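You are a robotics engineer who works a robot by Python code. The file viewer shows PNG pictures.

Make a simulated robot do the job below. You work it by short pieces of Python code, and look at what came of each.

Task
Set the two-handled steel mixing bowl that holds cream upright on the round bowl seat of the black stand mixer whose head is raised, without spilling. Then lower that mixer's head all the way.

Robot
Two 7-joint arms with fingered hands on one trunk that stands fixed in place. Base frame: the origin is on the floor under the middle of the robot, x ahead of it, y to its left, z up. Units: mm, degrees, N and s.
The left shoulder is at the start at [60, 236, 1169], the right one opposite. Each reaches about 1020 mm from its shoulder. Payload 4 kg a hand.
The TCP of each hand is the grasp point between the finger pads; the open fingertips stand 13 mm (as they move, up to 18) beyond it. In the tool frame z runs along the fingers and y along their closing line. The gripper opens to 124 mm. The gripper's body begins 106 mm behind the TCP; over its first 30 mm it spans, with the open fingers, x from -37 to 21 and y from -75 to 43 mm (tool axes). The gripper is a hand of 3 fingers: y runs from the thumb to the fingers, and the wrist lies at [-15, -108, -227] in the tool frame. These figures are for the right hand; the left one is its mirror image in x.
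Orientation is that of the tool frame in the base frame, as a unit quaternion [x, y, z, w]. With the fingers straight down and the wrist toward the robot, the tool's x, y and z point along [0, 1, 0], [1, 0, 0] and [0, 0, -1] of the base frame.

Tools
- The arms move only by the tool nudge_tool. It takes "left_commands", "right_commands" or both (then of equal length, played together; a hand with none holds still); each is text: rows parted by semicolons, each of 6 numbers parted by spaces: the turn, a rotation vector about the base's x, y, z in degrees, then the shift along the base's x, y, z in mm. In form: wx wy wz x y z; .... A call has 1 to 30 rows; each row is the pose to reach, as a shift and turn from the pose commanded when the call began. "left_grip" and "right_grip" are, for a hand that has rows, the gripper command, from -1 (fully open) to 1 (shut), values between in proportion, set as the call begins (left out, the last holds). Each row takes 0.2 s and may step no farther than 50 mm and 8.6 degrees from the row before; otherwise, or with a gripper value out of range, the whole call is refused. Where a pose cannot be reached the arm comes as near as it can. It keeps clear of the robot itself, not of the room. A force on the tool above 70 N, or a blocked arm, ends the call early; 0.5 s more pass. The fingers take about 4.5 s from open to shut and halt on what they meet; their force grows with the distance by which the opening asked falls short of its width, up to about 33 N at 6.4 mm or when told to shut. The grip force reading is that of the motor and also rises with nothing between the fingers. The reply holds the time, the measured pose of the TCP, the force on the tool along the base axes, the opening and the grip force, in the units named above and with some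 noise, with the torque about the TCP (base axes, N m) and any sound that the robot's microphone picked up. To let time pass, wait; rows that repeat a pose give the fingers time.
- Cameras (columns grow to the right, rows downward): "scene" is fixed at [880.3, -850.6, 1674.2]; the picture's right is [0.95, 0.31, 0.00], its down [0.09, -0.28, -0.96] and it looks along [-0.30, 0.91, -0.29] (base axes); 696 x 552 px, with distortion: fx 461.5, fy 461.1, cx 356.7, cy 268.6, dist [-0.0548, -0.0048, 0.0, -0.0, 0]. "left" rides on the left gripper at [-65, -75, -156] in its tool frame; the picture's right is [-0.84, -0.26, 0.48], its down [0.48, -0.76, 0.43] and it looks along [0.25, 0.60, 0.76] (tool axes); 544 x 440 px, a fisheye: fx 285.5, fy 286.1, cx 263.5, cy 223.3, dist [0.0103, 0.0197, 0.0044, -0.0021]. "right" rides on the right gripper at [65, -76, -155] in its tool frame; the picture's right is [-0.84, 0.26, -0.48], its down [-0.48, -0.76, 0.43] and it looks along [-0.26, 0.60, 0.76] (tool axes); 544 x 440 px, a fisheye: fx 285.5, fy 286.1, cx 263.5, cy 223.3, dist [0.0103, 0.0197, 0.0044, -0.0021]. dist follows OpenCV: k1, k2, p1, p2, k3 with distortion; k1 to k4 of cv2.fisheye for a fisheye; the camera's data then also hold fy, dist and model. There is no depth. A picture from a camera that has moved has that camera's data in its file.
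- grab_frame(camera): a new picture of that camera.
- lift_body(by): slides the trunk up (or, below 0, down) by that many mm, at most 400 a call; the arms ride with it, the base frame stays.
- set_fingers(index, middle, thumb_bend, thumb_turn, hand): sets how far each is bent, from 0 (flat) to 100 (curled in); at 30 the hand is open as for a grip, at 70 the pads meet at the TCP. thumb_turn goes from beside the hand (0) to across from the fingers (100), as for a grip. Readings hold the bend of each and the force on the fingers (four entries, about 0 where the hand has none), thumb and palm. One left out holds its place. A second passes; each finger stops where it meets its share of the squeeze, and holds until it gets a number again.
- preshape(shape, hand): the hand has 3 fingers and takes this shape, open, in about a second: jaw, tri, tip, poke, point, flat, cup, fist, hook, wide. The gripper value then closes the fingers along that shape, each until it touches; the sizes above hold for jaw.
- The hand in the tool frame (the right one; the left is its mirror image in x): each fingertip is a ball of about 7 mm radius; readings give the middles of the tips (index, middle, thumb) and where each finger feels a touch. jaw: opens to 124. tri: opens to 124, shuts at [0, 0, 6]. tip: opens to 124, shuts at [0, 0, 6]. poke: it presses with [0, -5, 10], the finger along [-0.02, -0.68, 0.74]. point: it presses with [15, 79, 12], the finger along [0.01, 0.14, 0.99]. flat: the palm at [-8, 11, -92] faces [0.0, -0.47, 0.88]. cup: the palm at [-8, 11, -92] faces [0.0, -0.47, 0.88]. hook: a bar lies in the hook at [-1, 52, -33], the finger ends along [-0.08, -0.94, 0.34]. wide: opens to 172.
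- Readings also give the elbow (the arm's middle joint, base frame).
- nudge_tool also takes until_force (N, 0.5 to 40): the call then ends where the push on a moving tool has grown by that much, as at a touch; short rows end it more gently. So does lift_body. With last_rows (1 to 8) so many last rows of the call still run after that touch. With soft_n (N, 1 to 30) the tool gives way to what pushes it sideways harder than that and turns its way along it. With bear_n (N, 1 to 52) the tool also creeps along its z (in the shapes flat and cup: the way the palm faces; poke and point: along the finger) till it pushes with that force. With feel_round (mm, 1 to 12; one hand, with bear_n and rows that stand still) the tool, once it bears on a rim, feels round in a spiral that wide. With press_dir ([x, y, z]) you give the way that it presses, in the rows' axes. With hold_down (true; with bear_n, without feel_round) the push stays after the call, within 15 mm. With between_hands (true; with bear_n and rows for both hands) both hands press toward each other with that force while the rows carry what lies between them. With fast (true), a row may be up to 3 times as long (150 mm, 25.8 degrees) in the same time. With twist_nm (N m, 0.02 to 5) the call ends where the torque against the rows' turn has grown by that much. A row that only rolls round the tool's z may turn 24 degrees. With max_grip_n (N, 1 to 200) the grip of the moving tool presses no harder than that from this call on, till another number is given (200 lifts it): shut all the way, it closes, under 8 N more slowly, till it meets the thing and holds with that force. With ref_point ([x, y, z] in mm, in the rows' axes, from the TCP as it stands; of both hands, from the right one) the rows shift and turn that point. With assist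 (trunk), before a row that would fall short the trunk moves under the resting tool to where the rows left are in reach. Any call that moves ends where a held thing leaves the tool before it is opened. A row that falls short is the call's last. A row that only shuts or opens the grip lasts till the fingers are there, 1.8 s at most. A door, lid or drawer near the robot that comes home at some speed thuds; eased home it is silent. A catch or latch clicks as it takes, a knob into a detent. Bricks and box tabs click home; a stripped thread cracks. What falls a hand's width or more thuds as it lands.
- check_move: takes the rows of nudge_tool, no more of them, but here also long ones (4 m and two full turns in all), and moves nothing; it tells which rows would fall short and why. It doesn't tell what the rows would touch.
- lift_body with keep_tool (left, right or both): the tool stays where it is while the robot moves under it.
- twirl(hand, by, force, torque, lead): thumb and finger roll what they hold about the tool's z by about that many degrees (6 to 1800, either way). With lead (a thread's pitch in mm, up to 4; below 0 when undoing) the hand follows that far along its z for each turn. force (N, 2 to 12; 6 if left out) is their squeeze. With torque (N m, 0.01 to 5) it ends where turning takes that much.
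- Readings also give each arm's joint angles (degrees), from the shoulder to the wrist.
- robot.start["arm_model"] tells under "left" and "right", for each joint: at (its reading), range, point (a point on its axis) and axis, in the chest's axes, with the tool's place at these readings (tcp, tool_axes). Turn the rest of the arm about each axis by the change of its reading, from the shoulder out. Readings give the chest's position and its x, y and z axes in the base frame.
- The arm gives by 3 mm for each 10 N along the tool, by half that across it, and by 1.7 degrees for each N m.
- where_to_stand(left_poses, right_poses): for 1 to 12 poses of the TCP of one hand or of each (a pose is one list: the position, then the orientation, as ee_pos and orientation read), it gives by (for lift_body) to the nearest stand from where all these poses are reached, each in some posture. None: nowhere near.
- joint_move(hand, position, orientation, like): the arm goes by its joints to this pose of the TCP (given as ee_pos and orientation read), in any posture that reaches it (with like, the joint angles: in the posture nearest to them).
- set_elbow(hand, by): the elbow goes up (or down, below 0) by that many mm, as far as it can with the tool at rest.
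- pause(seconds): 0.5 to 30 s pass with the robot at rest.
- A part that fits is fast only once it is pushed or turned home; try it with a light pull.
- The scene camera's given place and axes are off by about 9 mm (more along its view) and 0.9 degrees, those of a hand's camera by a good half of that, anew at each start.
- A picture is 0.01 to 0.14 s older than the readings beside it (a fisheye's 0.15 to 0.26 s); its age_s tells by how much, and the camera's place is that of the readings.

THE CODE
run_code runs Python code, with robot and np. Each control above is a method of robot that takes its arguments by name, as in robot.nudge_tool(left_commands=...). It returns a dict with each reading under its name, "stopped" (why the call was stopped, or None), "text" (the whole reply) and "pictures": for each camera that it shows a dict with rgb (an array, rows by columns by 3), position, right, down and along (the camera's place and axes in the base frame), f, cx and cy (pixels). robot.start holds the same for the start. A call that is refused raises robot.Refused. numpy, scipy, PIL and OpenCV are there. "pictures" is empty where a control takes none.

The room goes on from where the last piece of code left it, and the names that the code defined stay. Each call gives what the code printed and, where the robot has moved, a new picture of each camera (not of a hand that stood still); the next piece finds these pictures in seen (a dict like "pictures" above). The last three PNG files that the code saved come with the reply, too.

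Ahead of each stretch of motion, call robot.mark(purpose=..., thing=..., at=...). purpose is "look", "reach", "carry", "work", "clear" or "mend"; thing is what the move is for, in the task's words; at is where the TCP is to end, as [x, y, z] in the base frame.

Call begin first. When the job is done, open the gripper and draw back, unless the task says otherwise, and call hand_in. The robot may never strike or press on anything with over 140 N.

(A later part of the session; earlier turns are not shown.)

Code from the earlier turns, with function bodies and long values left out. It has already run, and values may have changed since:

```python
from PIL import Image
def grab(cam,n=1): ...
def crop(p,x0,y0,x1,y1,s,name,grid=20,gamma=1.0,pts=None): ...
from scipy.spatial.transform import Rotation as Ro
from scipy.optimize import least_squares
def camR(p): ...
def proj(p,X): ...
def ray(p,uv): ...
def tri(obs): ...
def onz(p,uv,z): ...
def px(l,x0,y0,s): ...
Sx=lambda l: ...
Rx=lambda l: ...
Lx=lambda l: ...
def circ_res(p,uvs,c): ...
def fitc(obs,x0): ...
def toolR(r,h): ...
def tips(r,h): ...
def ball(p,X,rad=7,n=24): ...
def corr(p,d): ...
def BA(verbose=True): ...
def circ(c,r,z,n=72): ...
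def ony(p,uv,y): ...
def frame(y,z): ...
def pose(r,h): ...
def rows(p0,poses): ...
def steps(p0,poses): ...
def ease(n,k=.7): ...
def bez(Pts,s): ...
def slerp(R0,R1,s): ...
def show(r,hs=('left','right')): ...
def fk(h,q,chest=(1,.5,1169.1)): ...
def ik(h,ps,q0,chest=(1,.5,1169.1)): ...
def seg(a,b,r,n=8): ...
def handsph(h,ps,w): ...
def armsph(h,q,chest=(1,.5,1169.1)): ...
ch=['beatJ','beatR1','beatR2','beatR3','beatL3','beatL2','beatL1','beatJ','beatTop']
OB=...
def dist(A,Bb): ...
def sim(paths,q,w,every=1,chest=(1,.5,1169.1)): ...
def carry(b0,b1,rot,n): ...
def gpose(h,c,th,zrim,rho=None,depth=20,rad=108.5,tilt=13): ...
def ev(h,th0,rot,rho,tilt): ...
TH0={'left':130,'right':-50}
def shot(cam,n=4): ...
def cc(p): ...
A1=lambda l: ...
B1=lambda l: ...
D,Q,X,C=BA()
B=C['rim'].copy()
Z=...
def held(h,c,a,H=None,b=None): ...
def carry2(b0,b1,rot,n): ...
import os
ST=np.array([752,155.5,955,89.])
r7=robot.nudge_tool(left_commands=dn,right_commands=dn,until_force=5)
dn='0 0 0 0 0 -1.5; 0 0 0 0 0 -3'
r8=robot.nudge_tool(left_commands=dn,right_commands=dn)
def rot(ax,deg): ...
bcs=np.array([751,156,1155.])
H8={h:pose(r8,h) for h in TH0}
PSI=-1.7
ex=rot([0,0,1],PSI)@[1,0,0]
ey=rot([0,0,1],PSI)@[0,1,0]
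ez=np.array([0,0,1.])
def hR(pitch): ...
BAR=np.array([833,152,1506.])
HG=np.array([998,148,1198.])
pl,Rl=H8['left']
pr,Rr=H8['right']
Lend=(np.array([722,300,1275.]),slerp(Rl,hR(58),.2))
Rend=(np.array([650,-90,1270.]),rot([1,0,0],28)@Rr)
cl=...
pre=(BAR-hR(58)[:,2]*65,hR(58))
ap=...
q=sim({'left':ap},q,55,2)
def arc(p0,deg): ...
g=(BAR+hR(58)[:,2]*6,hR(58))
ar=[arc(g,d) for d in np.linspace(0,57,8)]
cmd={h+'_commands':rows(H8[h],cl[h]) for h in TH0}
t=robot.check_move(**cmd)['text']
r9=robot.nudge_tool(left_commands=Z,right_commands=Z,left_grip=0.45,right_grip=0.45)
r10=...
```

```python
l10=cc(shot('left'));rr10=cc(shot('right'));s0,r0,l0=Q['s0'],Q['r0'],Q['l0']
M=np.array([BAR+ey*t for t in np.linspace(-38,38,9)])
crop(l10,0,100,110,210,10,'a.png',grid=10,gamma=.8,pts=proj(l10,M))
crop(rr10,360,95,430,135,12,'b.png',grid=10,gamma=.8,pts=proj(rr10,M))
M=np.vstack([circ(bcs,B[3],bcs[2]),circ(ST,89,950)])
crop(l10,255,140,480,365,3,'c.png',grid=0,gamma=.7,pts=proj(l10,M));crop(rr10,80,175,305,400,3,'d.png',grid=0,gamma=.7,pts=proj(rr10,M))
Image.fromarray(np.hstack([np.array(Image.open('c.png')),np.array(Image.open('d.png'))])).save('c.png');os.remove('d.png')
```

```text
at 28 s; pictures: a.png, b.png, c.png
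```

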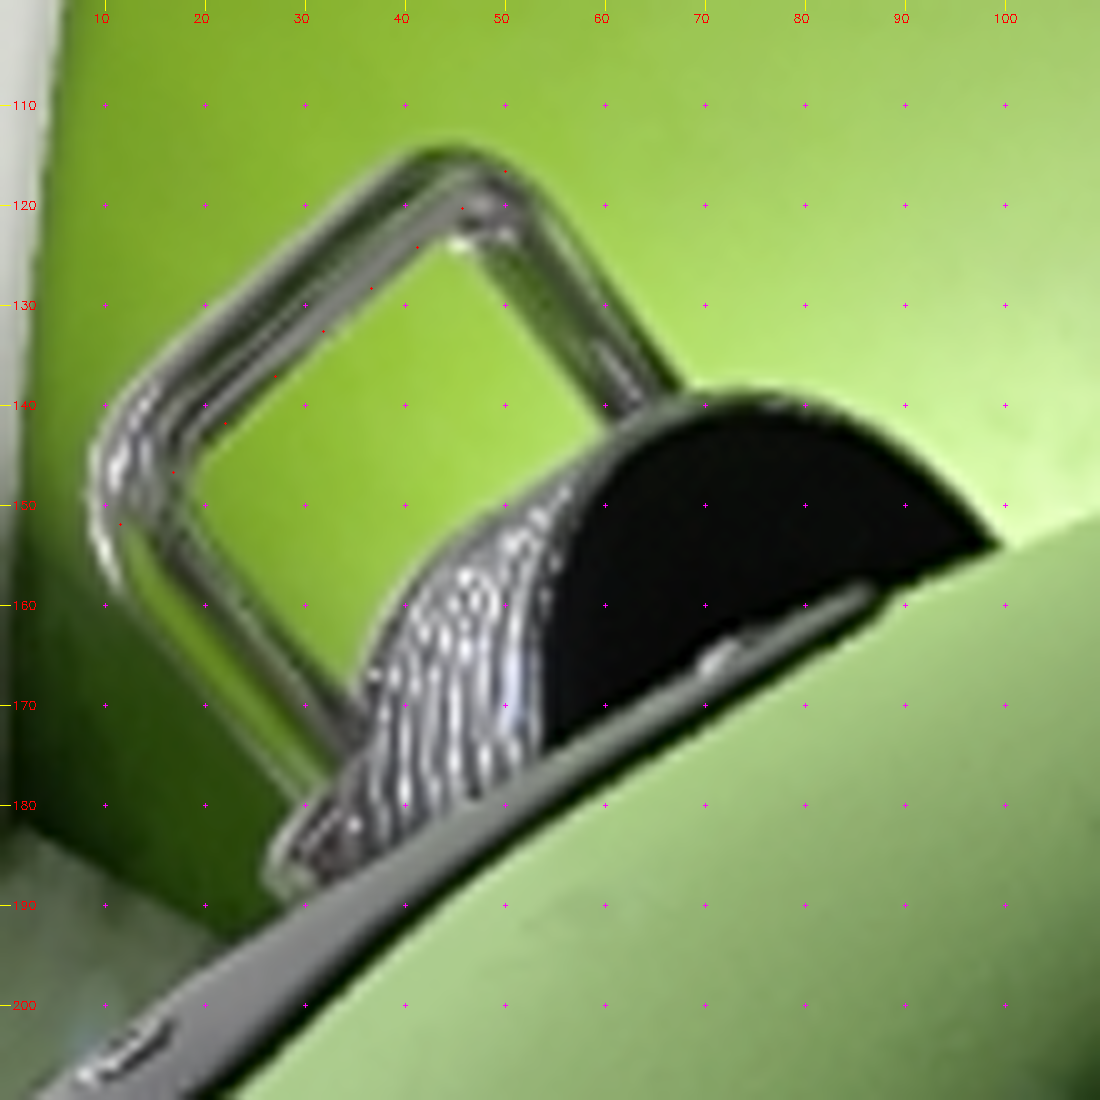

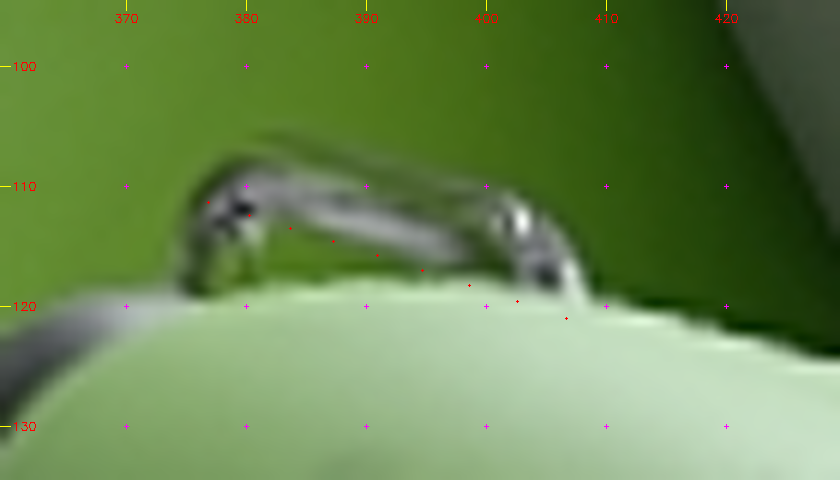

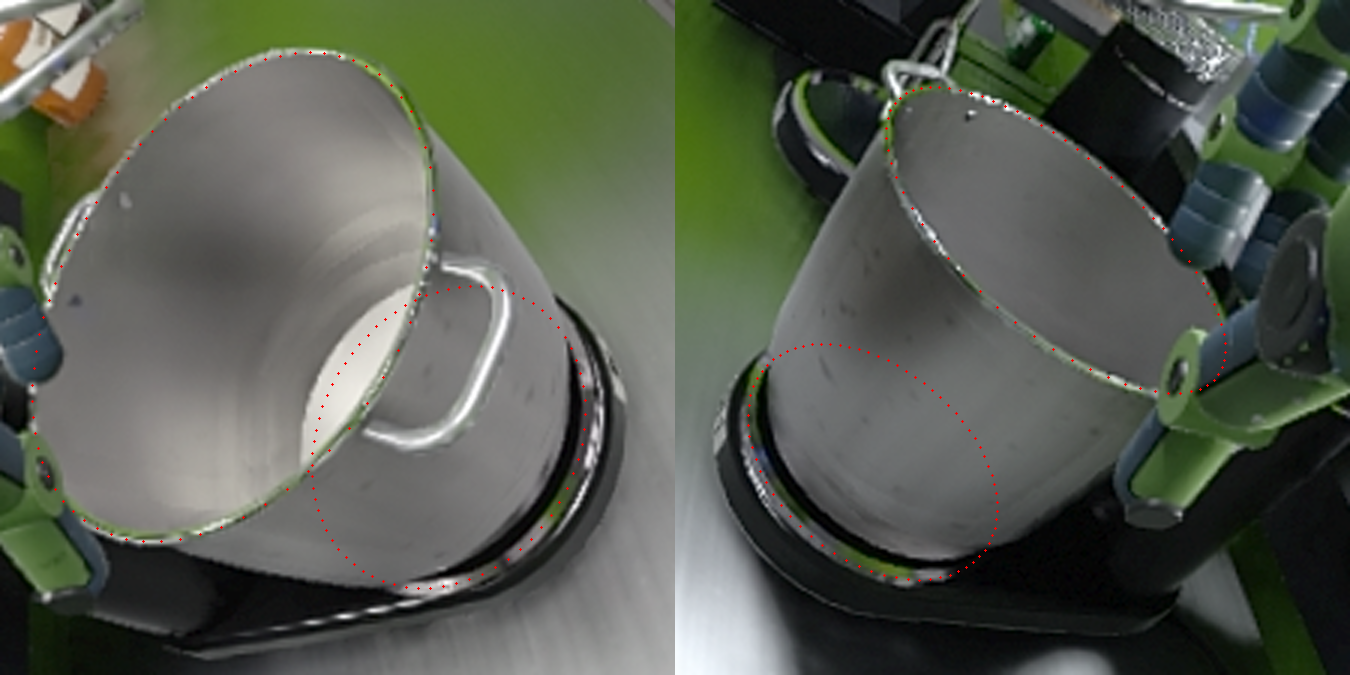

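```python
A=np.array
cR=tri([(s0,A((472.5,204.5))),(r0,A((191,62))),(l0,A((295,69))),(l10,A((46,116.5))),(rr10,A((404,114.5)))])
cL=tri([(s0,A((472,203))),(r0,A((158,42.5))),(l0,A((266.5,84))),(l10,A((11.5,147))),(rr10,A((378.5,108)))])
print(cR,cL);BAR=(cR[0]+cL[0])/2;print(BAR)
L0=pose(r10,'left');Rg=hR(59)
pre=(BAR-Rg[:,2]*55,Rg)
ap=[(bez([L0[0],L0[0]+[-25,12,130],[725,215,1560],pre[0]-Rg[:,2]*35,pre[0]],s),slerp(L0[1],pre[1],min(1,s*1.1))) for s in ease(18)]
q=sim({'left':ap},{'left':r10['left_joint angles']},55,3)
g=(BAR+Rg[:,2]*6,Rg);ar=[arc(g,d) for d in np.linspace(0,58,20)]
t=robot.check_move(left_commands=rows(L0,ap[1::2]+ar))['text'];print(t,steps(L0,ap))
if t.startswith('every row'):
    robot.mark(purpose='reach',thing="raised head of the black stand mixer",at=g[0].round().tolist())
    r11=robot.nudge_tool(left_commands=rows(L0,ap),left_grip=0.2);show(r11,('left',))
    l11=cc(shot('left'));s11=cc(shot('scene'))
    M=np.array([BAR+ey*t for t in np.linspace(-35,35,9)]);TT=tips(r11,'left')
    crop(l11,170,170,400,400,5,'a.png',grid=10,gamma=.8,pts=np.vstack([proj(l11,M)]+[ball(l11,t) for t in TT]))
    crop(s11,400,110,520,260,8,'b.png',grid=10,gamma=.8,pts=np.vstack([proj(s11,M)]+[ball(s11,t) for t in TT]))
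```

```text
(array([ 828.87,  115.81, 1508.4 ]), [[-1.8, 0.9], [-3.0, -3.3], [0.1, -1.2], [2.2, -2.1], [2.0, 3.8]]) (array([ 829.51,  185.13, 1507.88]), [[1.1, -2.5], [-0.4, -0.0], [0.6, 1.2], [1.7, -1.7], [-0.5, 1.4]])
[ 829.19  150.47 1508.14]
0 l [ 721.  298. 1284.] [ 48.  54.  92.  66. -36.  73. -70.] e0 elb [ 305.  515. 1315.] {'beater': 30, 'head': 137, 'col': 195, 'mix2': 122, 'rim': 120} 
3 l [ 715.  291. 1354.] [ 49.  46.  90.  67. -31.  65. -60.] e0 elb [ 275.  508. 1367.] {'beater': 50, 'head': 114, 'col': 232, 'mix2': 159, 'rim': 181} 
6 l [ 722.  257. 1451.] [ 42.  34.  81.  64. -30.  55. -42.] e0 elb [ 254.  463. 1435.] {'beater': 121, 'head': 80, 'col': 286, 'mix2': 241, 'rim': 266} 
9 l [ 747.  207. 1530.] [ 20.  28.  61.  55. -40.  51. -15.] e0 elb [ 260.  388. 1480.] {'beater': 161, 'head': 51, 'col': 332, 'mix2': 330, 'rim': 344} 
12 l [ 777.  168. 1563.] [ -2.  30.  42.  45. -55.  54.  10.] e0 elb [ 284.  316. 1491.] {'beater': 168, 'head': 58, 'col': 340, 'mix2': 382, 'rim': 384} 
15 l [ 796.  153. 1561.] [-12.  33.  31.  39. -62.  56.  23.] e0 elb [ 297.  276. 1488.] {'beater': 156, 'head': 52, 'col': 329, 'mix2': 393, 'rim': 382} 
17 l [ 801.  151. 1555.] [-13.  34.  28.  40. -60.  55.  23.] e0 elb [ 298.  274. 1488.] {'beater': 149, 'head': 46, 'col': 322, 'mix2': 392, 'rim': 376} 
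every row is in reach
left fingertips at the last pose, as now bent (base frame): [[657.0, 147.0, 1244.0], [657.0, 163.0, 1244.0], [659.0, 156.0, 1195.0]] (np.float64(35.93045807420259), np.float64(6.54913133387189))
t 32.4 stopped None
left_ee_pos: [800.0, 148.7, 1555.9]
left_orientation: [0.692, 0.67, 0.189, 0.191]
left_contact_force: [-0.4, -0.2, -0.5]
left_torque: [0.01, 0.01, 0.05]
left_width: 49.9
left_grip_force: 0.0
left_shape: jaw
left_bend: [54.0, 54.0, 54.0, 100.0]
left_finger forces: [0.1, 0.1, 0.0, 0.1, 0.1, 0.1]
left_fingertips: [[-8.4, 32.2, 4.9], [9.1, 32.4, 4.6], [-0.2, -32.6, 6.7]]
left_joint angles: [-6.6, 35.7, 46.3, 40.3, -74.4, 59.2, 25.8]
left_elbow: [308.9, 287.7, 1478.4]
left joints allow a turn about the tool's z of: [30.0, -40.0]
trunk travel left (down, up): [-531.0, 59.0]
chest position: [2.5, 0.1, 1168.4]
at 32 s; pictures: scene, left, a.png, b.png
```

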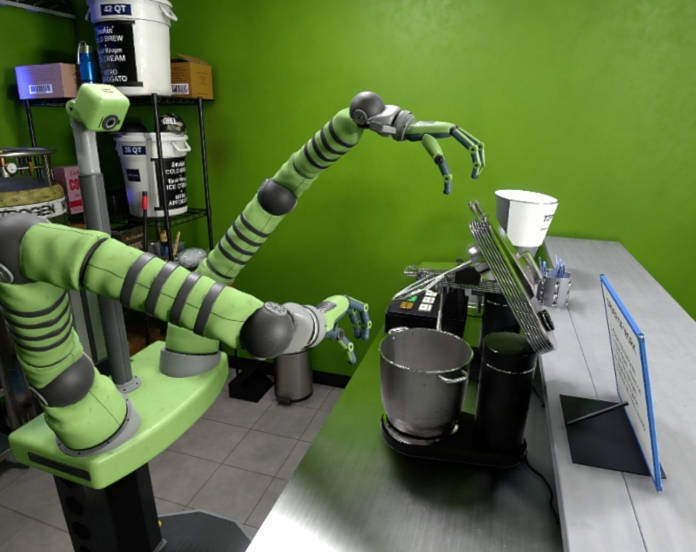

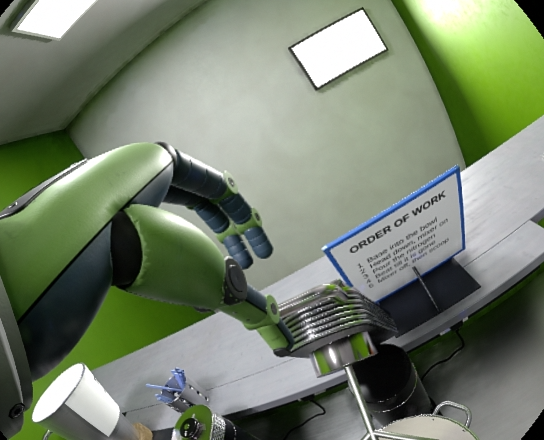

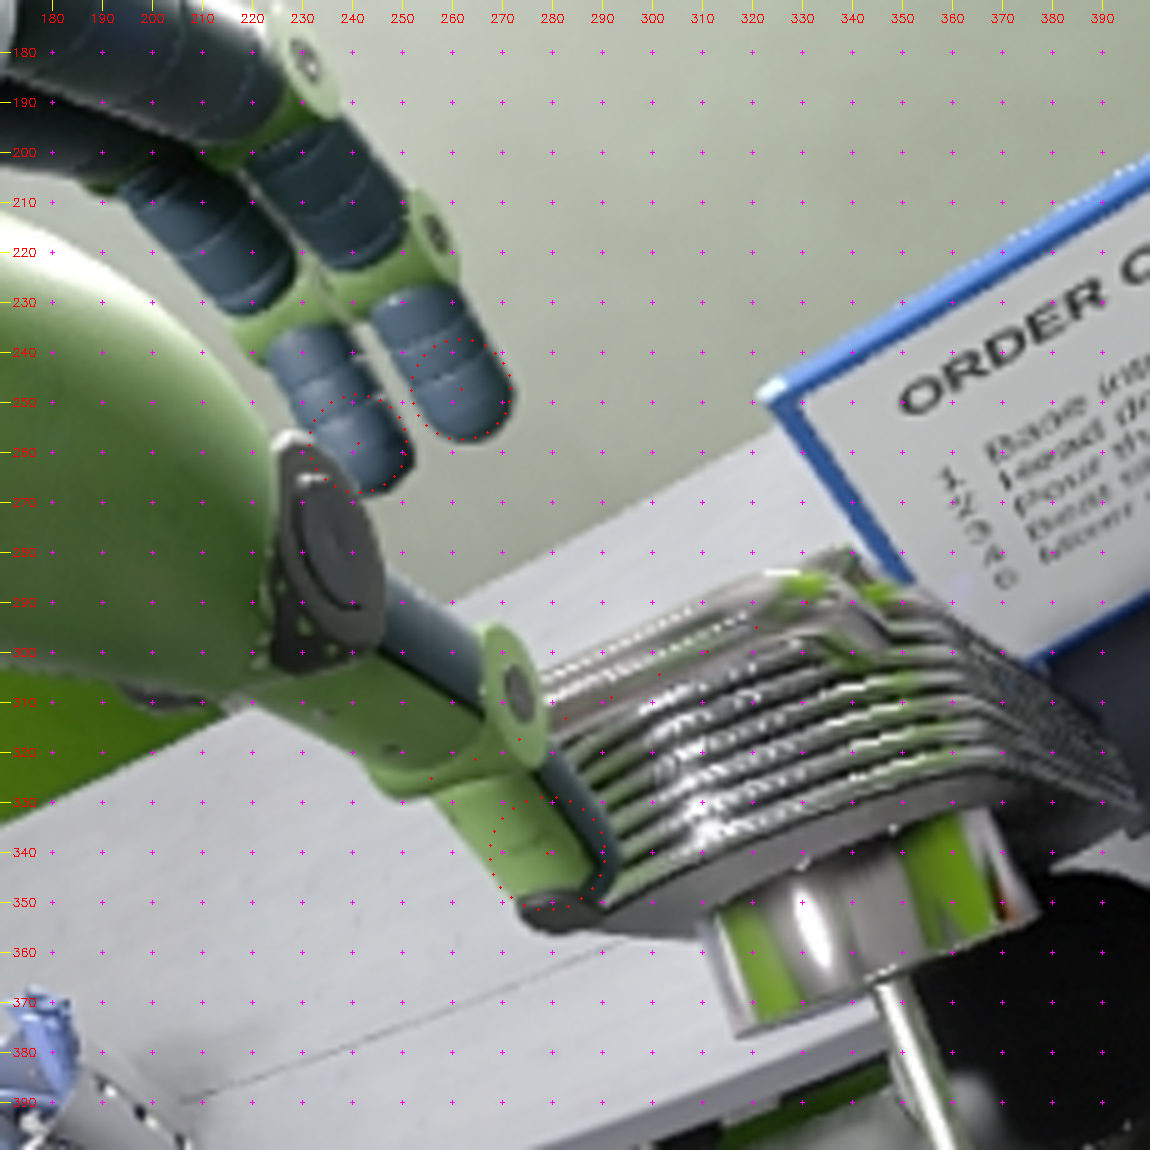

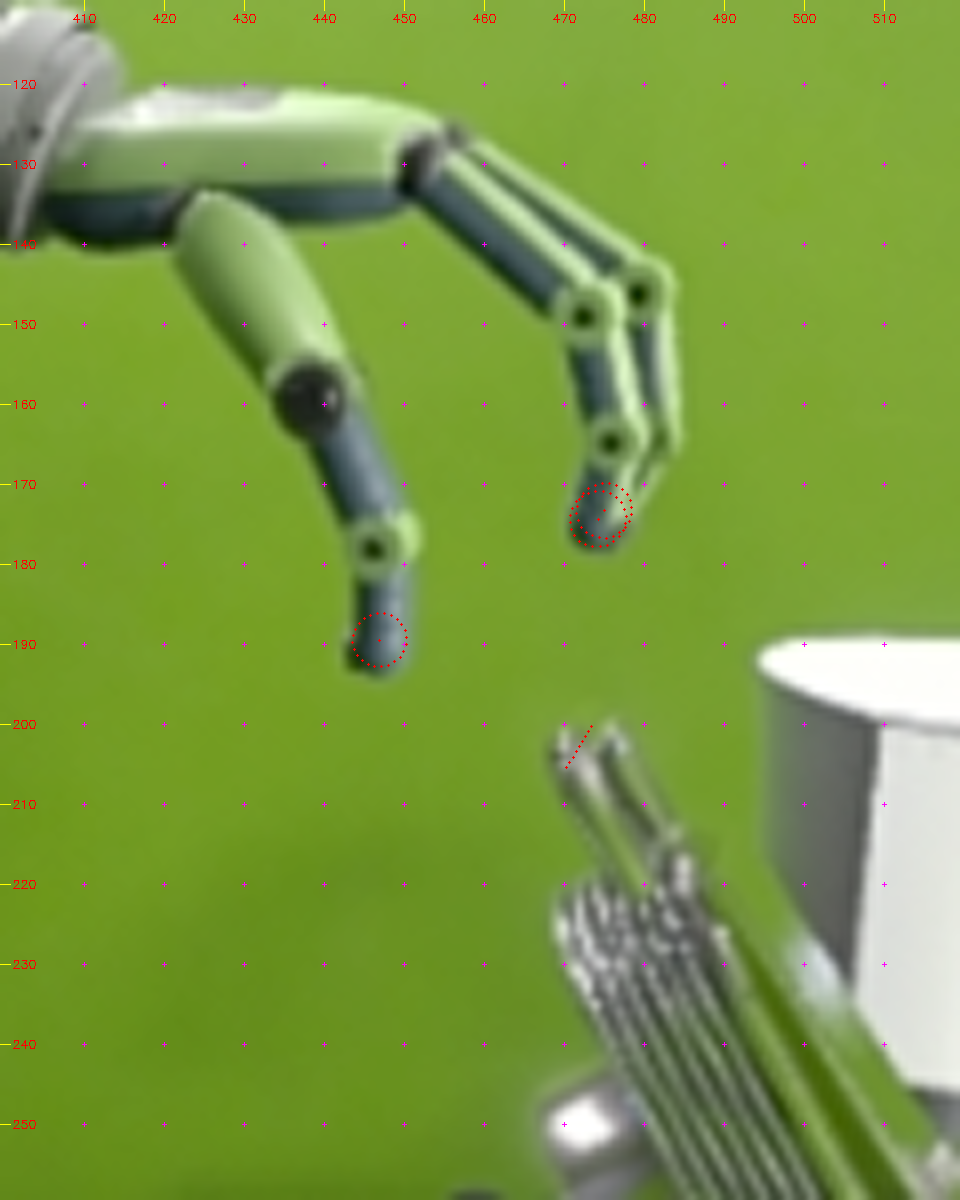

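```python
BAR=A([831.5,151.5,1509.])
g=(BAR+Rg[:,2]*6-Rg[:,1]*1,Rg);L1=pose(r11,'left')
ap2=[(bez([L1[0],g[0]],s),slerp(L1[1],g[1],s)) for s in ease(6)]
ar=[arc(g,d) for d in np.linspace(0,58,24)]
t=robot.check_move(left_commands=rows(L1,ap2+ar))['text'];print(t)
if t.startswith('every row'):
    r12=robot.nudge_tool(left_commands=rows(L1,ap2),left_grip=0.5);show(r12,('left',))
    if r12['stopped'] is None and np.linalg.norm(r12['left_contact_force'])<3:
        r13=robot.nudge_tool(left_commands=Z,left_grip=1);show(r13,('left',))
        l13=cc(shot('left'));s13=cc(shot('scene'))
        crop(l13,170,200,400,430,4,'a.png',grid=0,gamma=.8)
        crop(s13,410,140,520,260,8,'b.png',grid=10,gamma=.8)
```

```text
every row is in reach
left fingertips at the last pose, as now bent (base frame): [[658.0, 151.0, 1253.0], [659.0, 168.0, 1253.0], [659.0, 159.0, 1188.0]]
t 34.4 stopped None
left_ee_pos: [835.6, 152.5, 1502.7]
left_orientation: [0.692, 0.67, 0.189, 0.191]
left_contact_force: [-0.4, 1.0, -0.2]
left_torque: [0.01, 0.02, -0.01]
left_width: 31.4
left_grip_force: 0.1
left_shape: jaw
left_bend: [60.0, 60.0, 60.0, 100.0]
left_finger forces: [0.0, 0.1, 0.1, 0.1, 0.3, 0.1]
left_fingertips: [[-8.3, 23.0, 4.6], [8.4, 23.1, 4.5], [1.0, -24.4, 7.8]]
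left_touch: [-, -, [-2.4, -4.2, -12.7]]
left_joint angles: [-1.5, 37.5, 47.0, 46.2, -76.8, 53.3, 30.2]
left_elbow: [323.0, 305.4, 1462.4]
left joints allow a turn about the tool's z of: [40.0, -40.0]
trunk travel left (down, up): [-531.0, 59.0]
chest position: [2.6, 0.2, 1168.4]
t 36.6 stopped None
left_ee_pos: [835.2, 150.6, 1500.2]
left_orientation: [0.692, 0.67, 0.189, 0.191]
left_contact_force: [-3.8, -1.1, -0.6]
left_mean force: [-0.96, -0.16, -0.13]
left_torque: [0.06, -0.11, 0.1]
left_width: 3.5
left_grip_force: 29.3
left_shape: jaw
left_bend: [71.0, 72.0, 65.0, 100.0]
left_finger forces: [21.1, 5.9, 0.0, 0.1, 30.7, 0.1]
left_fingertips: [[-7.1, 2.3, 4.6], [9.1, 0.6, 3.2], [2.0, -11.1, 8.7]]
left_touch: [[-9.1, 9.2, -7.0], [7.9, 5.3, -3.7], [-1.8, 0.7, -15.2]]
left_joint angles: [-1.6, 37.6, 46.8, 46.6, -77.0, 53.2, 30.7]
left_elbow: [322.7, 300.8, 1459.6]
left joints allow a turn about the tool's z of: [40.0, -40.0]
trunk travel left (down, up): [-531.0, 59.0]
chest position: [2.5, -0.0, 1168.4]
at 37 s; pictures: scene, left, a.png, b.png
```

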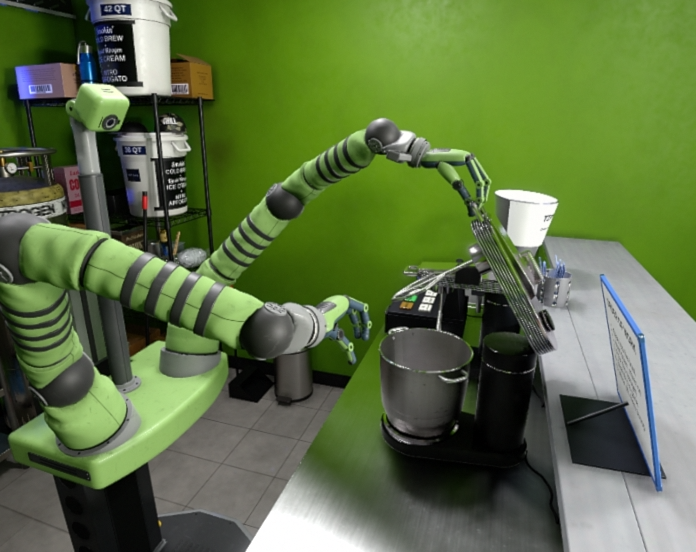

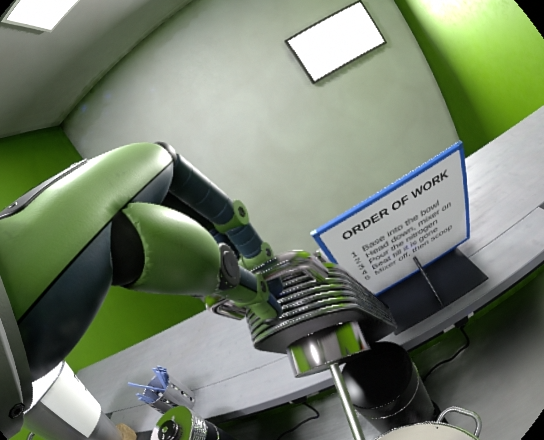

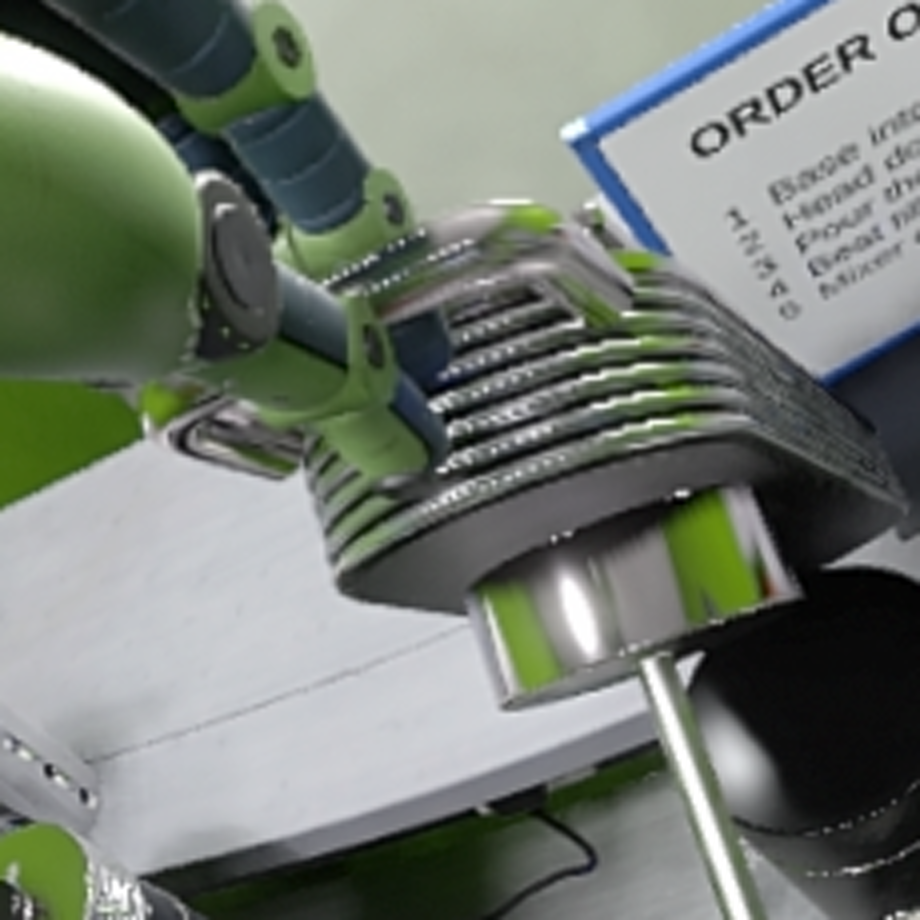

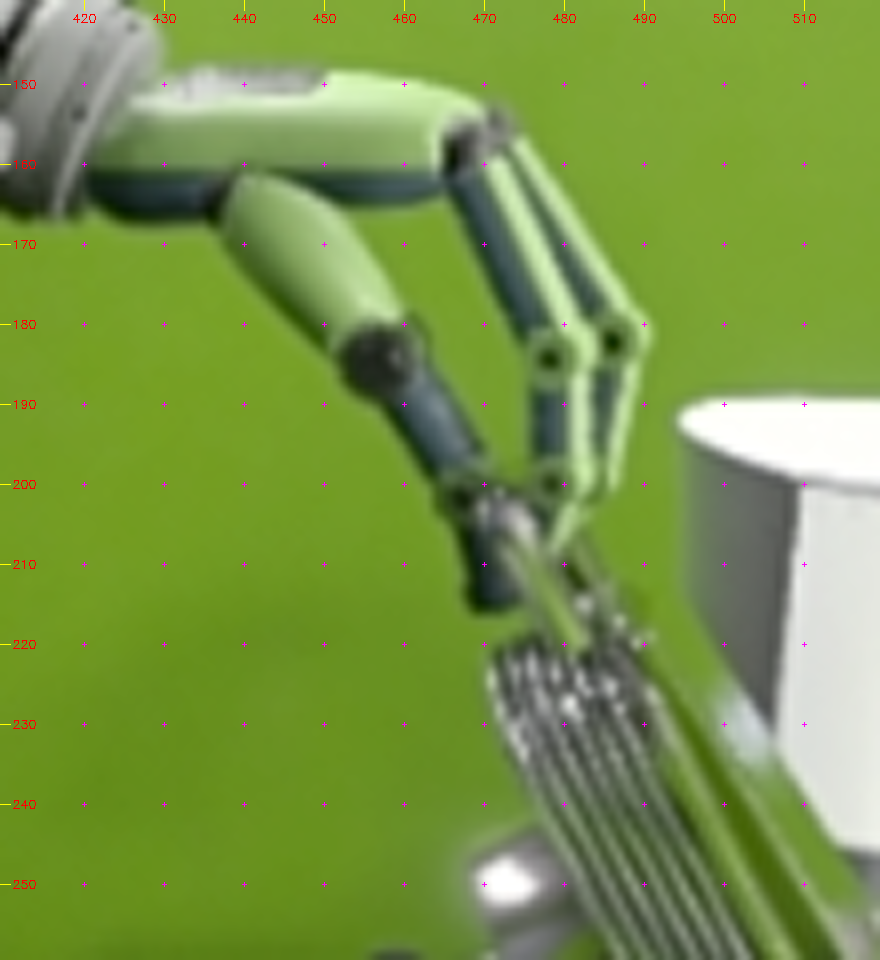

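```python
L2=pose(r13,'left')
ar=[arc(L2,50*s) for s in ease(26,.7)]
t=robot.check_move(left_commands=rows(L2,ar+[arc(L2,d) for d in (53,56,59)]))['text'];print(t)
if t.startswith('every row'):
    robot.mark(purpose='work',thing="head of the black stand mixer",at=arc(L2,56.5)[0].round().tolist())
    r14=robot.nudge_tool(left_commands=rows(L2,ar),soft_n=10);show(r14,('left',))
    print(ar[-1][0],pose(r14,'left')[0]-ar[-1][0],np.degrees(Ro.from_matrix(pose(r14,'left')[1]@ar[-1][1].T).as_rotvec()))
    s14=cc(shot('scene'));crop(s14,330,230,570,470,5,'b.png',grid=10,gamma=.7)
```

```text
every row is in reach
left fingertips at the last pose, as now bent (base frame): [[659.0, 152.0, 1219.0], [658.0, 168.0, 1217.0], [664.0, 161.0, 1206.0]]
t 41.0 stopped None
left_ee_pos: [695.1, 154.1, 1348.2]
left_orientation: [0.607, 0.588, 0.375, 0.38]
left_contact_force: [8.1, -8.1, -10.7]
left_torque: [0.18, 0.02, 0.43]
left_width: 0.4
left_grip_force: 33.3
left_shape: jaw
left_bend: [72.0, 72.0, 66.0, 100.0]
left_finger forces: [21.2, 0.0, 0.0, 0.0, 27.2, 0.1]
left_fingertips: [[-8.0, -0.6, 3.8], [7.3, -1.7, 3.3], [0.3, -11.0, 7.5]]
left_touch: [[-11.8, 14.1, -20.5], -, [-3.7, 2.4, -22.2]]
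left_joint angles: [23.9, 13.2, 45.6, 125.0, -164.6, 58.5, 138.6]
left_elbow: [178.8, 386.8, 1515.3]
left hand out of reach, approached as far as the arm can: row 17 (row 17: joint 5 at its end (1 is at the shoulder); short by 4.0 mm and 1.0 degrees)
left joints allow a turn about the tool's z of: [0.0, -90.0]
trunk travel left (down, up): [-531.0, 59.0]
chest position: [4.7, -1.2, 1167.5]
[ 661.93  155.74 1267.53] [33.17 -1.64 80.67] [ 0.66 16.6   0.08]
at 41 s; pictures: scene, left, b.png
```

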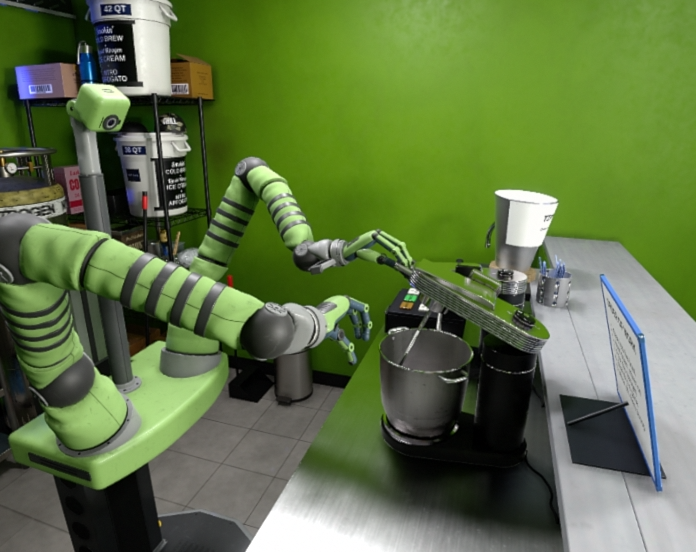

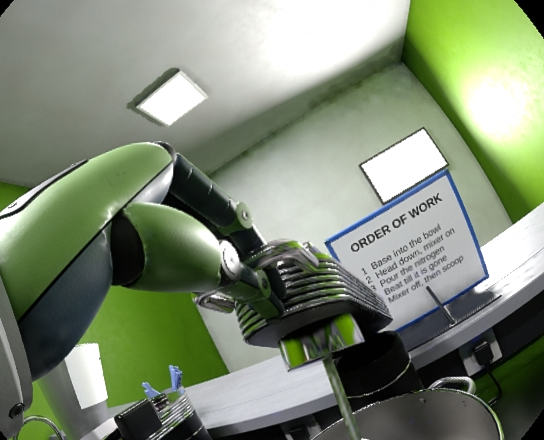

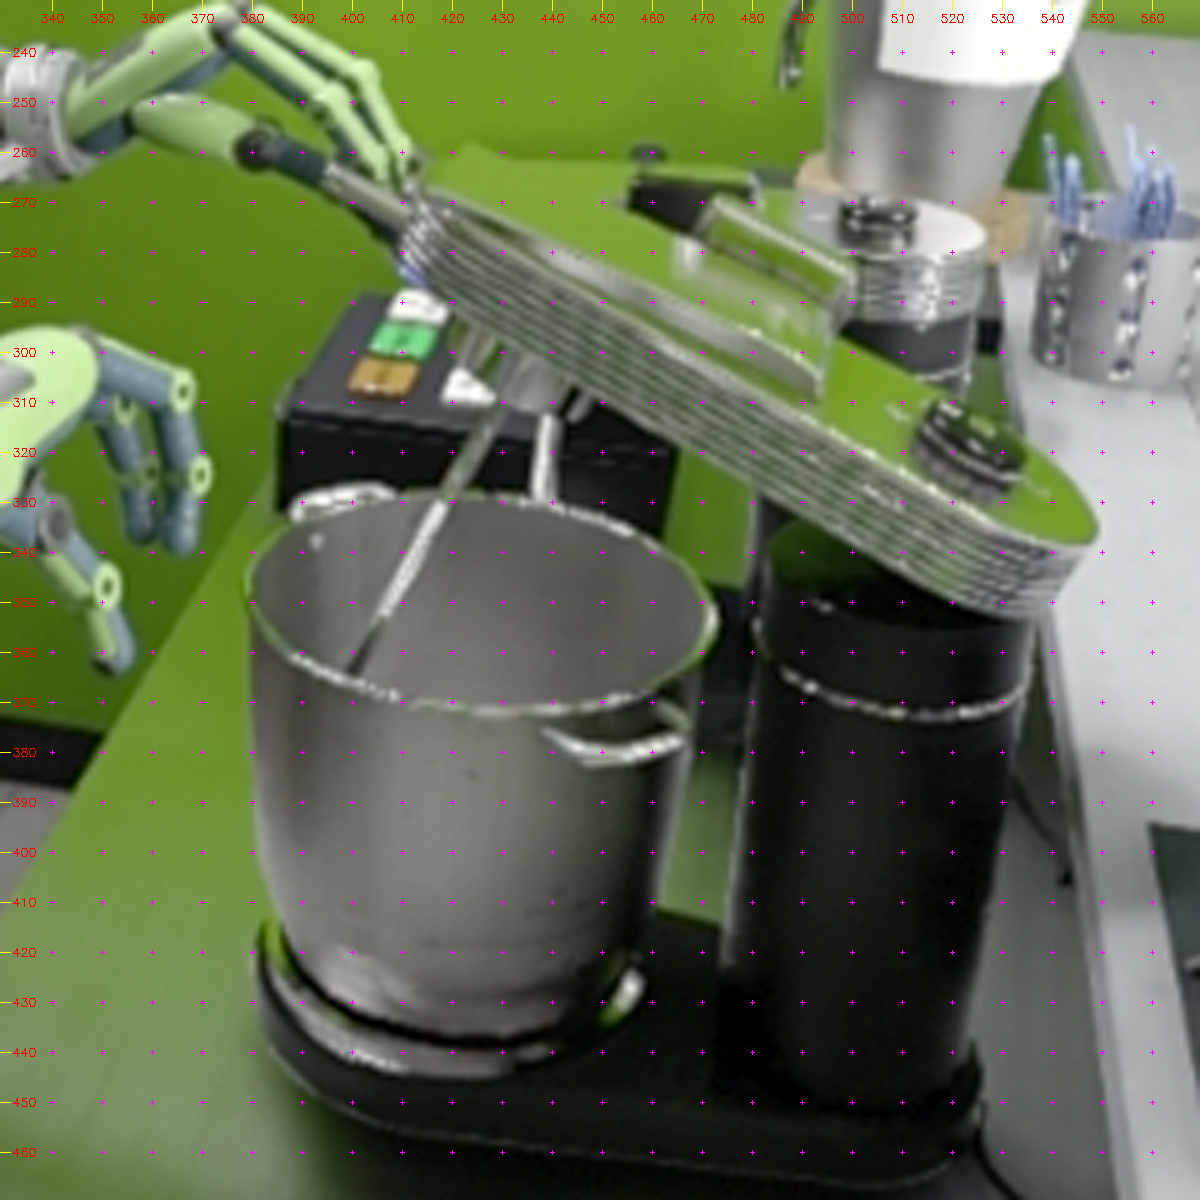

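```python
for nm,a,b,y in [('knob',(547,319),(525.5,315),147),('bar',(473,202.3),(398,262),153),('shaft top',(471.5,261),(429,311.5),153),('box front',(526.5,251.5),(473,269),200),('box rear',(540,277),(499.5,285),200)]:
    p,qq=ony(s0,a,y),ony(s14,b,y);print(nm,p,qq)
    for ang in (33,34.5,36):
        R=rot([0,1,0],-ang)[np.ix_([0,2],[0,2])];print('   ',ang,np.linalg.solve(np.eye(2)-R,qq[[0,2]]-R@p[[0,2]]))
d=ony(s14,(429,311.5),154)-ony(s14,(399.5,365),156);print('shaft angle',np.degrees(np.arctan2(d[0],d[2])))
d=ony(s0,(471,261),152)-ony(s0,(392,299.5),157);print('shaft angle0',np.degrees(np.arctan2(d[0],d[2])))
L3=pose(r14,'left');print('bar now',L3[0]+L3[1]@[0,8,-21],'bar at grip',L2[0]+L2[1]@[0,4,-11])
l14=cc(shot('left'));crop(l14,170,200,400,430,4,'a.png',grid=0,gamma=.7)
crop(s14,360,225,450,315,10,'b.png',grid=10,gamma=.8,pts=np.vstack([ball(s14,t) for t in tips(r14,'left')]))
rr14=cc(shot('right'));crop(rr14,80,20,400,400,3,'c.png',grid=0,gamma=.7)
```

```text
knob [1008.44  147.   1268.6 ] [ 963.51  147.   1272.07]
    33 [ 980.12 1194.49]
    34.5 [ 980.39 1197.99]
    36 [ 980.64 1201.19]
bar [ 831.14  153.   1508.99] [ 675.58  153.   1362.52]
    33 [1000.61 1173.16]
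    34.5 [ 989.22 1185.25]
    36 [ 978.76 1196.36]
shaft top [ 838.44  153.   1380.79] [ 752.99  153.   1250.41]
    33 [1015.79 1171.36]
    34.5 [1005.66 1178.  ]
    36 [ 996.35 1184.1 ]
box front [ 952.86  200.   1400.44] [ 841.48  200.   1348.55]
    33 [ 984.77 1186.5 ]
    34.5 [ 980.74 1195.15]
    36 [ 977.03 1203.11]
box rear [ 987.99  200.   1344.96] [ 903.54  200.   1316.6 ]
    33 [ 993.64 1188.24]
    34.5 [ 991.44 1194.8 ]
    36 [ 989.41 1200.83]
shaft angle 22.847180135283818
shaft angle0 56.870072105746104
bar now [ 679.57  154.38 1364.44] bar at grip [ 832.93  150.61 1511.68]
at 41 s; pictures: a.png, b.png, c.png
```

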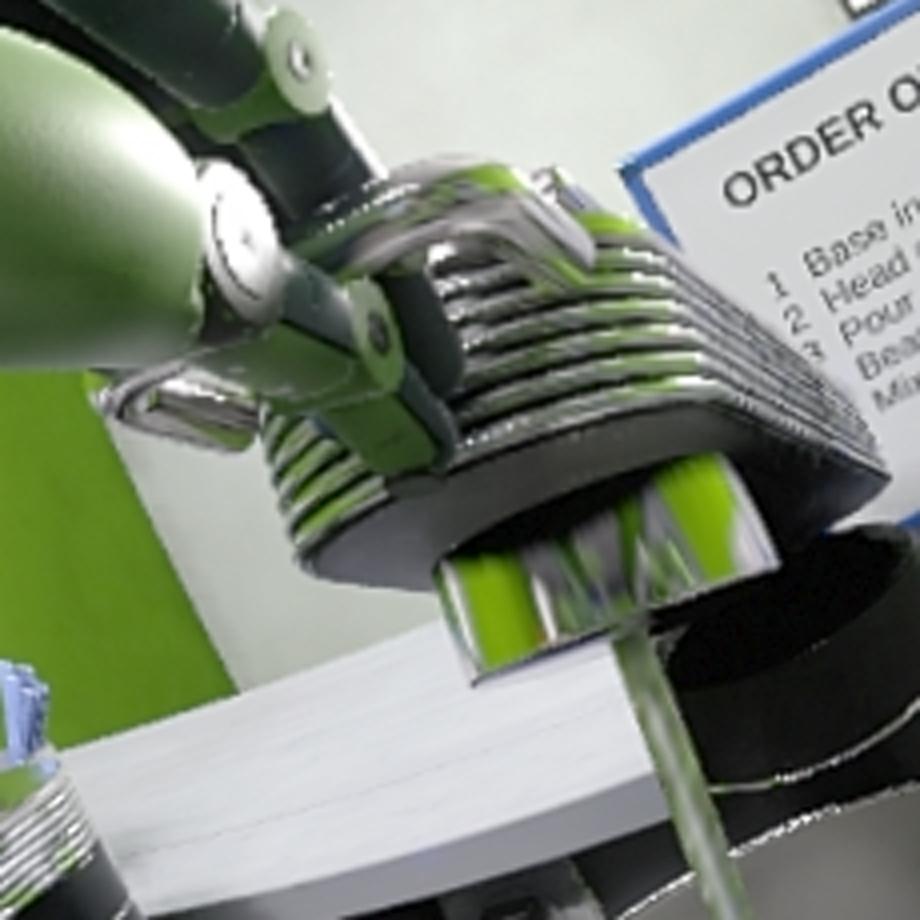

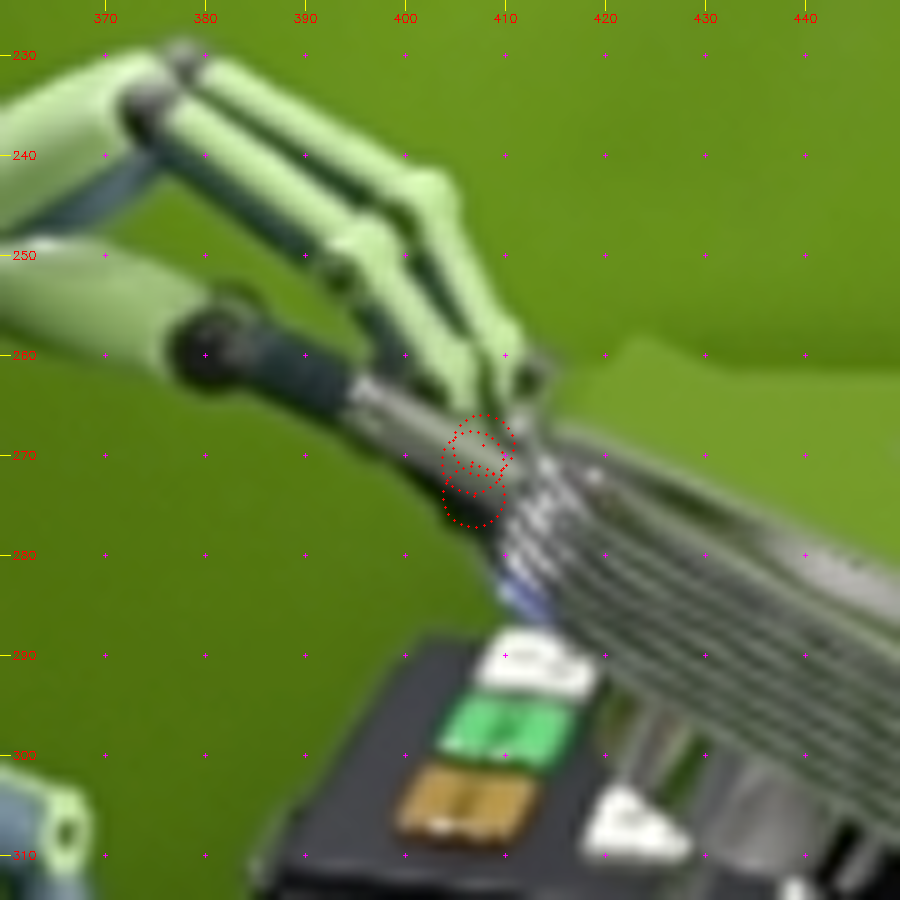

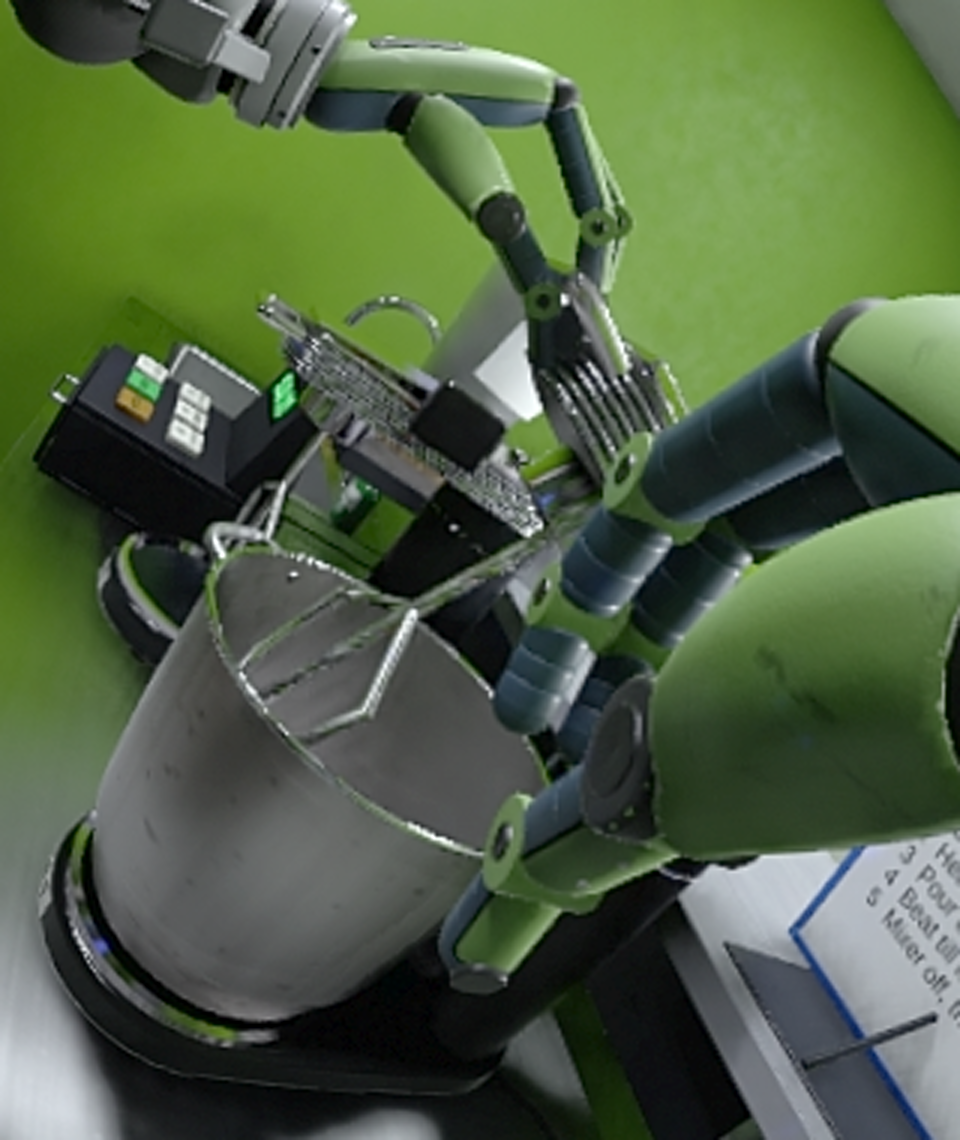

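```python
HG=A([986,148,1192.]);off=A([0,8,-21.])
def arc2(p0,deg,k=.35):
    b=p0[0]+p0[1]@off;b2=HG+rot(ey,-deg)@(b-HG);R=rot(ey,-deg*k)@p0[1]
    return b2-R@off-A([0,1,0])*min(deg/8,1)*1.5,R
ar=[arc2(L3,16.5*s) for s in ease(12,.7)]
t=robot.check_move(left_commands=rows(L3,ar+[arc2(L3,d) for d in (19,21,23,25)]))['text'];print(t)
if t.startswith('every row'):
    robot.mark(purpose='work',thing="head of the black stand mixer",at=arc2(L3,22)[0].round().tolist())
    r15=robot.nudge_tool(left_commands=rows(L3,ar));show(r15,('left',))
    print(ar[-1][0],pose(r15,'left')[0]-ar[-1][0],np.degrees(Ro.from_matrix(pose(r15,'left')[1]@ar[-1][1].T).as_rotvec()))
    s15=cc(shot('scene'));crop(s15,330,230,570,470,5,'b.png',grid=10,gamma=.7)
```

```text
left hand would fall short: row 2, 3, 4, 5, 6, 7, 8, 9, 10, 11, 12, 13, 14, 15, 16 (row 2: joint 5 at its end (1 is at the shoulder); short by 6.0 mm and 1.0 degrees; another posture of the arm reaches the last pose; with assist the robot looks for a place from which the rows are in reach)
left fingertips at the last pose, as now bent (base frame): [[654.0, 150.0, 1212.0], [654.0, 165.0, 1211.0], [655.0, 158.0, 1201.0]]
at 41 s; pictures: scene
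```

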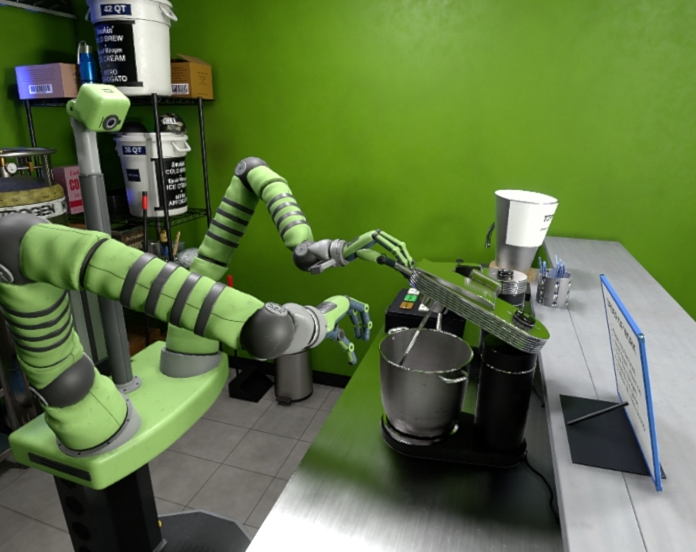

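```python
chest=A(r14['chest position'])
def ikz(ps,q0,ez_):
    def f(q):
        p,R,Ps=fk('left',q,chest);return np.r_[p-ps[0],4*np.degrees(Ro.from_matrix(R@ps[1].T).as_rotvec()),.3*(Ps[3][2]-ez_),.005*(q-q0)]
    return least_squares(f,q0).x
qq=A(r14['left_joint angles'],float)
for z in range(1515,1150,-40):
    qq=ikz(L3,qq,z);print(z,qq.round(),fk('left',qq,chest)[2][3].round(),'| end',ikz(arc2(L3,23),qq,z-40).round())
for k in (0,-.3,.35,1):
    print(k,robot.check_move(left_commands=rows(L3,[arc2(L3,d,k) for d in np.linspace(1,24,16)]))['text'].split('\n')[0])
```

```text
1515 [  25.   14.   47.  125. -165.   59.  138.] [ 187.  389. 1515.] | end [  10.   28.   22.  138. -182.   92.  149.]
1475 [  43.   24.   70.  125. -164.   62.  125.] [ 214.  441. 1475.] | end [  27.   33.   42.  138. -186.   91.  138.]
1435 [  48.   32.   80.  125. -163.   65.  115.] [ 238.  475. 1435.] | end [  37.   40.   53.  138. -188.   90.  129.]
1395 [  49.   40.   86.  125. -164.   67.  106.] [ 260.  497. 1395.] | end [  43.   46.   61.  138. -191.   89.  121.]
1355 [  50.   47.   90.  125. -164.   69.   98.] [ 281.  512. 1355.] | end [  47.   52.   67.  138. -193.   88.  114.]
1315 [  49.   54.   94.  125. -165.   71.   91.] [ 301.  519. 1315.] | end [  50.   58.   72.  138. -194.   86.  107.]
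1275 [  49.   61.   98.  125. -166.   73.   84.] [ 321.  520. 1275.] | end [  52.   64.   75.  138. -196.   84.  101.]
1235 [  47.   68.  101.  125. -167.   75.   76.] [ 339.  516. 1235.] | end [  53.   70.   79.  138. -197.   82.   95.]
1195 [  46.   74.  105.  125. -169.   76.   69.] [ 356.  505. 1195.] | end [  54.   76.   82.  138. -198.   80.   89.]
1155 [  44.   81.  109.  125. -170.   77.   61.] [ 372.  487. 1155.] | end [  55.   82.   85.  138. -199.   78.   82.]
0 left hand would fall short: row 2, 3, 4, 5, 6, 7, 8, 9, 10, 11, 12, 13, 14, 15, 16 (row 2: joint 5 at its end (1 is at the shoulder); short by 8.0 mm and 0.0 degrees; another posture of the arm reaches the last pose; with assist the robot looks for a place from which the rows are in reach)
-0.3 left hand would fall short: row 6, 7, 8, 9, 10, 11, 12, 13, 14, 15, 16 (row 6: joint 5 at its end (1 is at the shoulder); short by 6.0 mm and 0.0 degrees; another posture of the arm reaches the last pose; with assist the robot looks for a place from which the rows are in reach)
0.35 left hand would fall short: row 1, 2, 3, 4, 5, 6, 7, 8, 9, 10, 11, 12, 13, 14, 15, 16 (row 1: joint 5 at its end (1 is at the shoulder); short by 3.0 mm and 0.0 degrees; another posture of the arm reaches the last pose; with assist the robot looks for a place from which the rows are in reach)
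1 left hand would fall short: row 1, 2, 3, 4, 5, 6, 7, 8, 9, 10, 11, 12, 13, 14, 15, 16 (row 1: joint 5 at its end (1 is at the shoulder); short by 4.0 mm and 1.0 degrees; another posture of the arm reaches the last pose; with assist the robot looks for a place from which the rows are in reach)
at 41 s; pictures: scene
```

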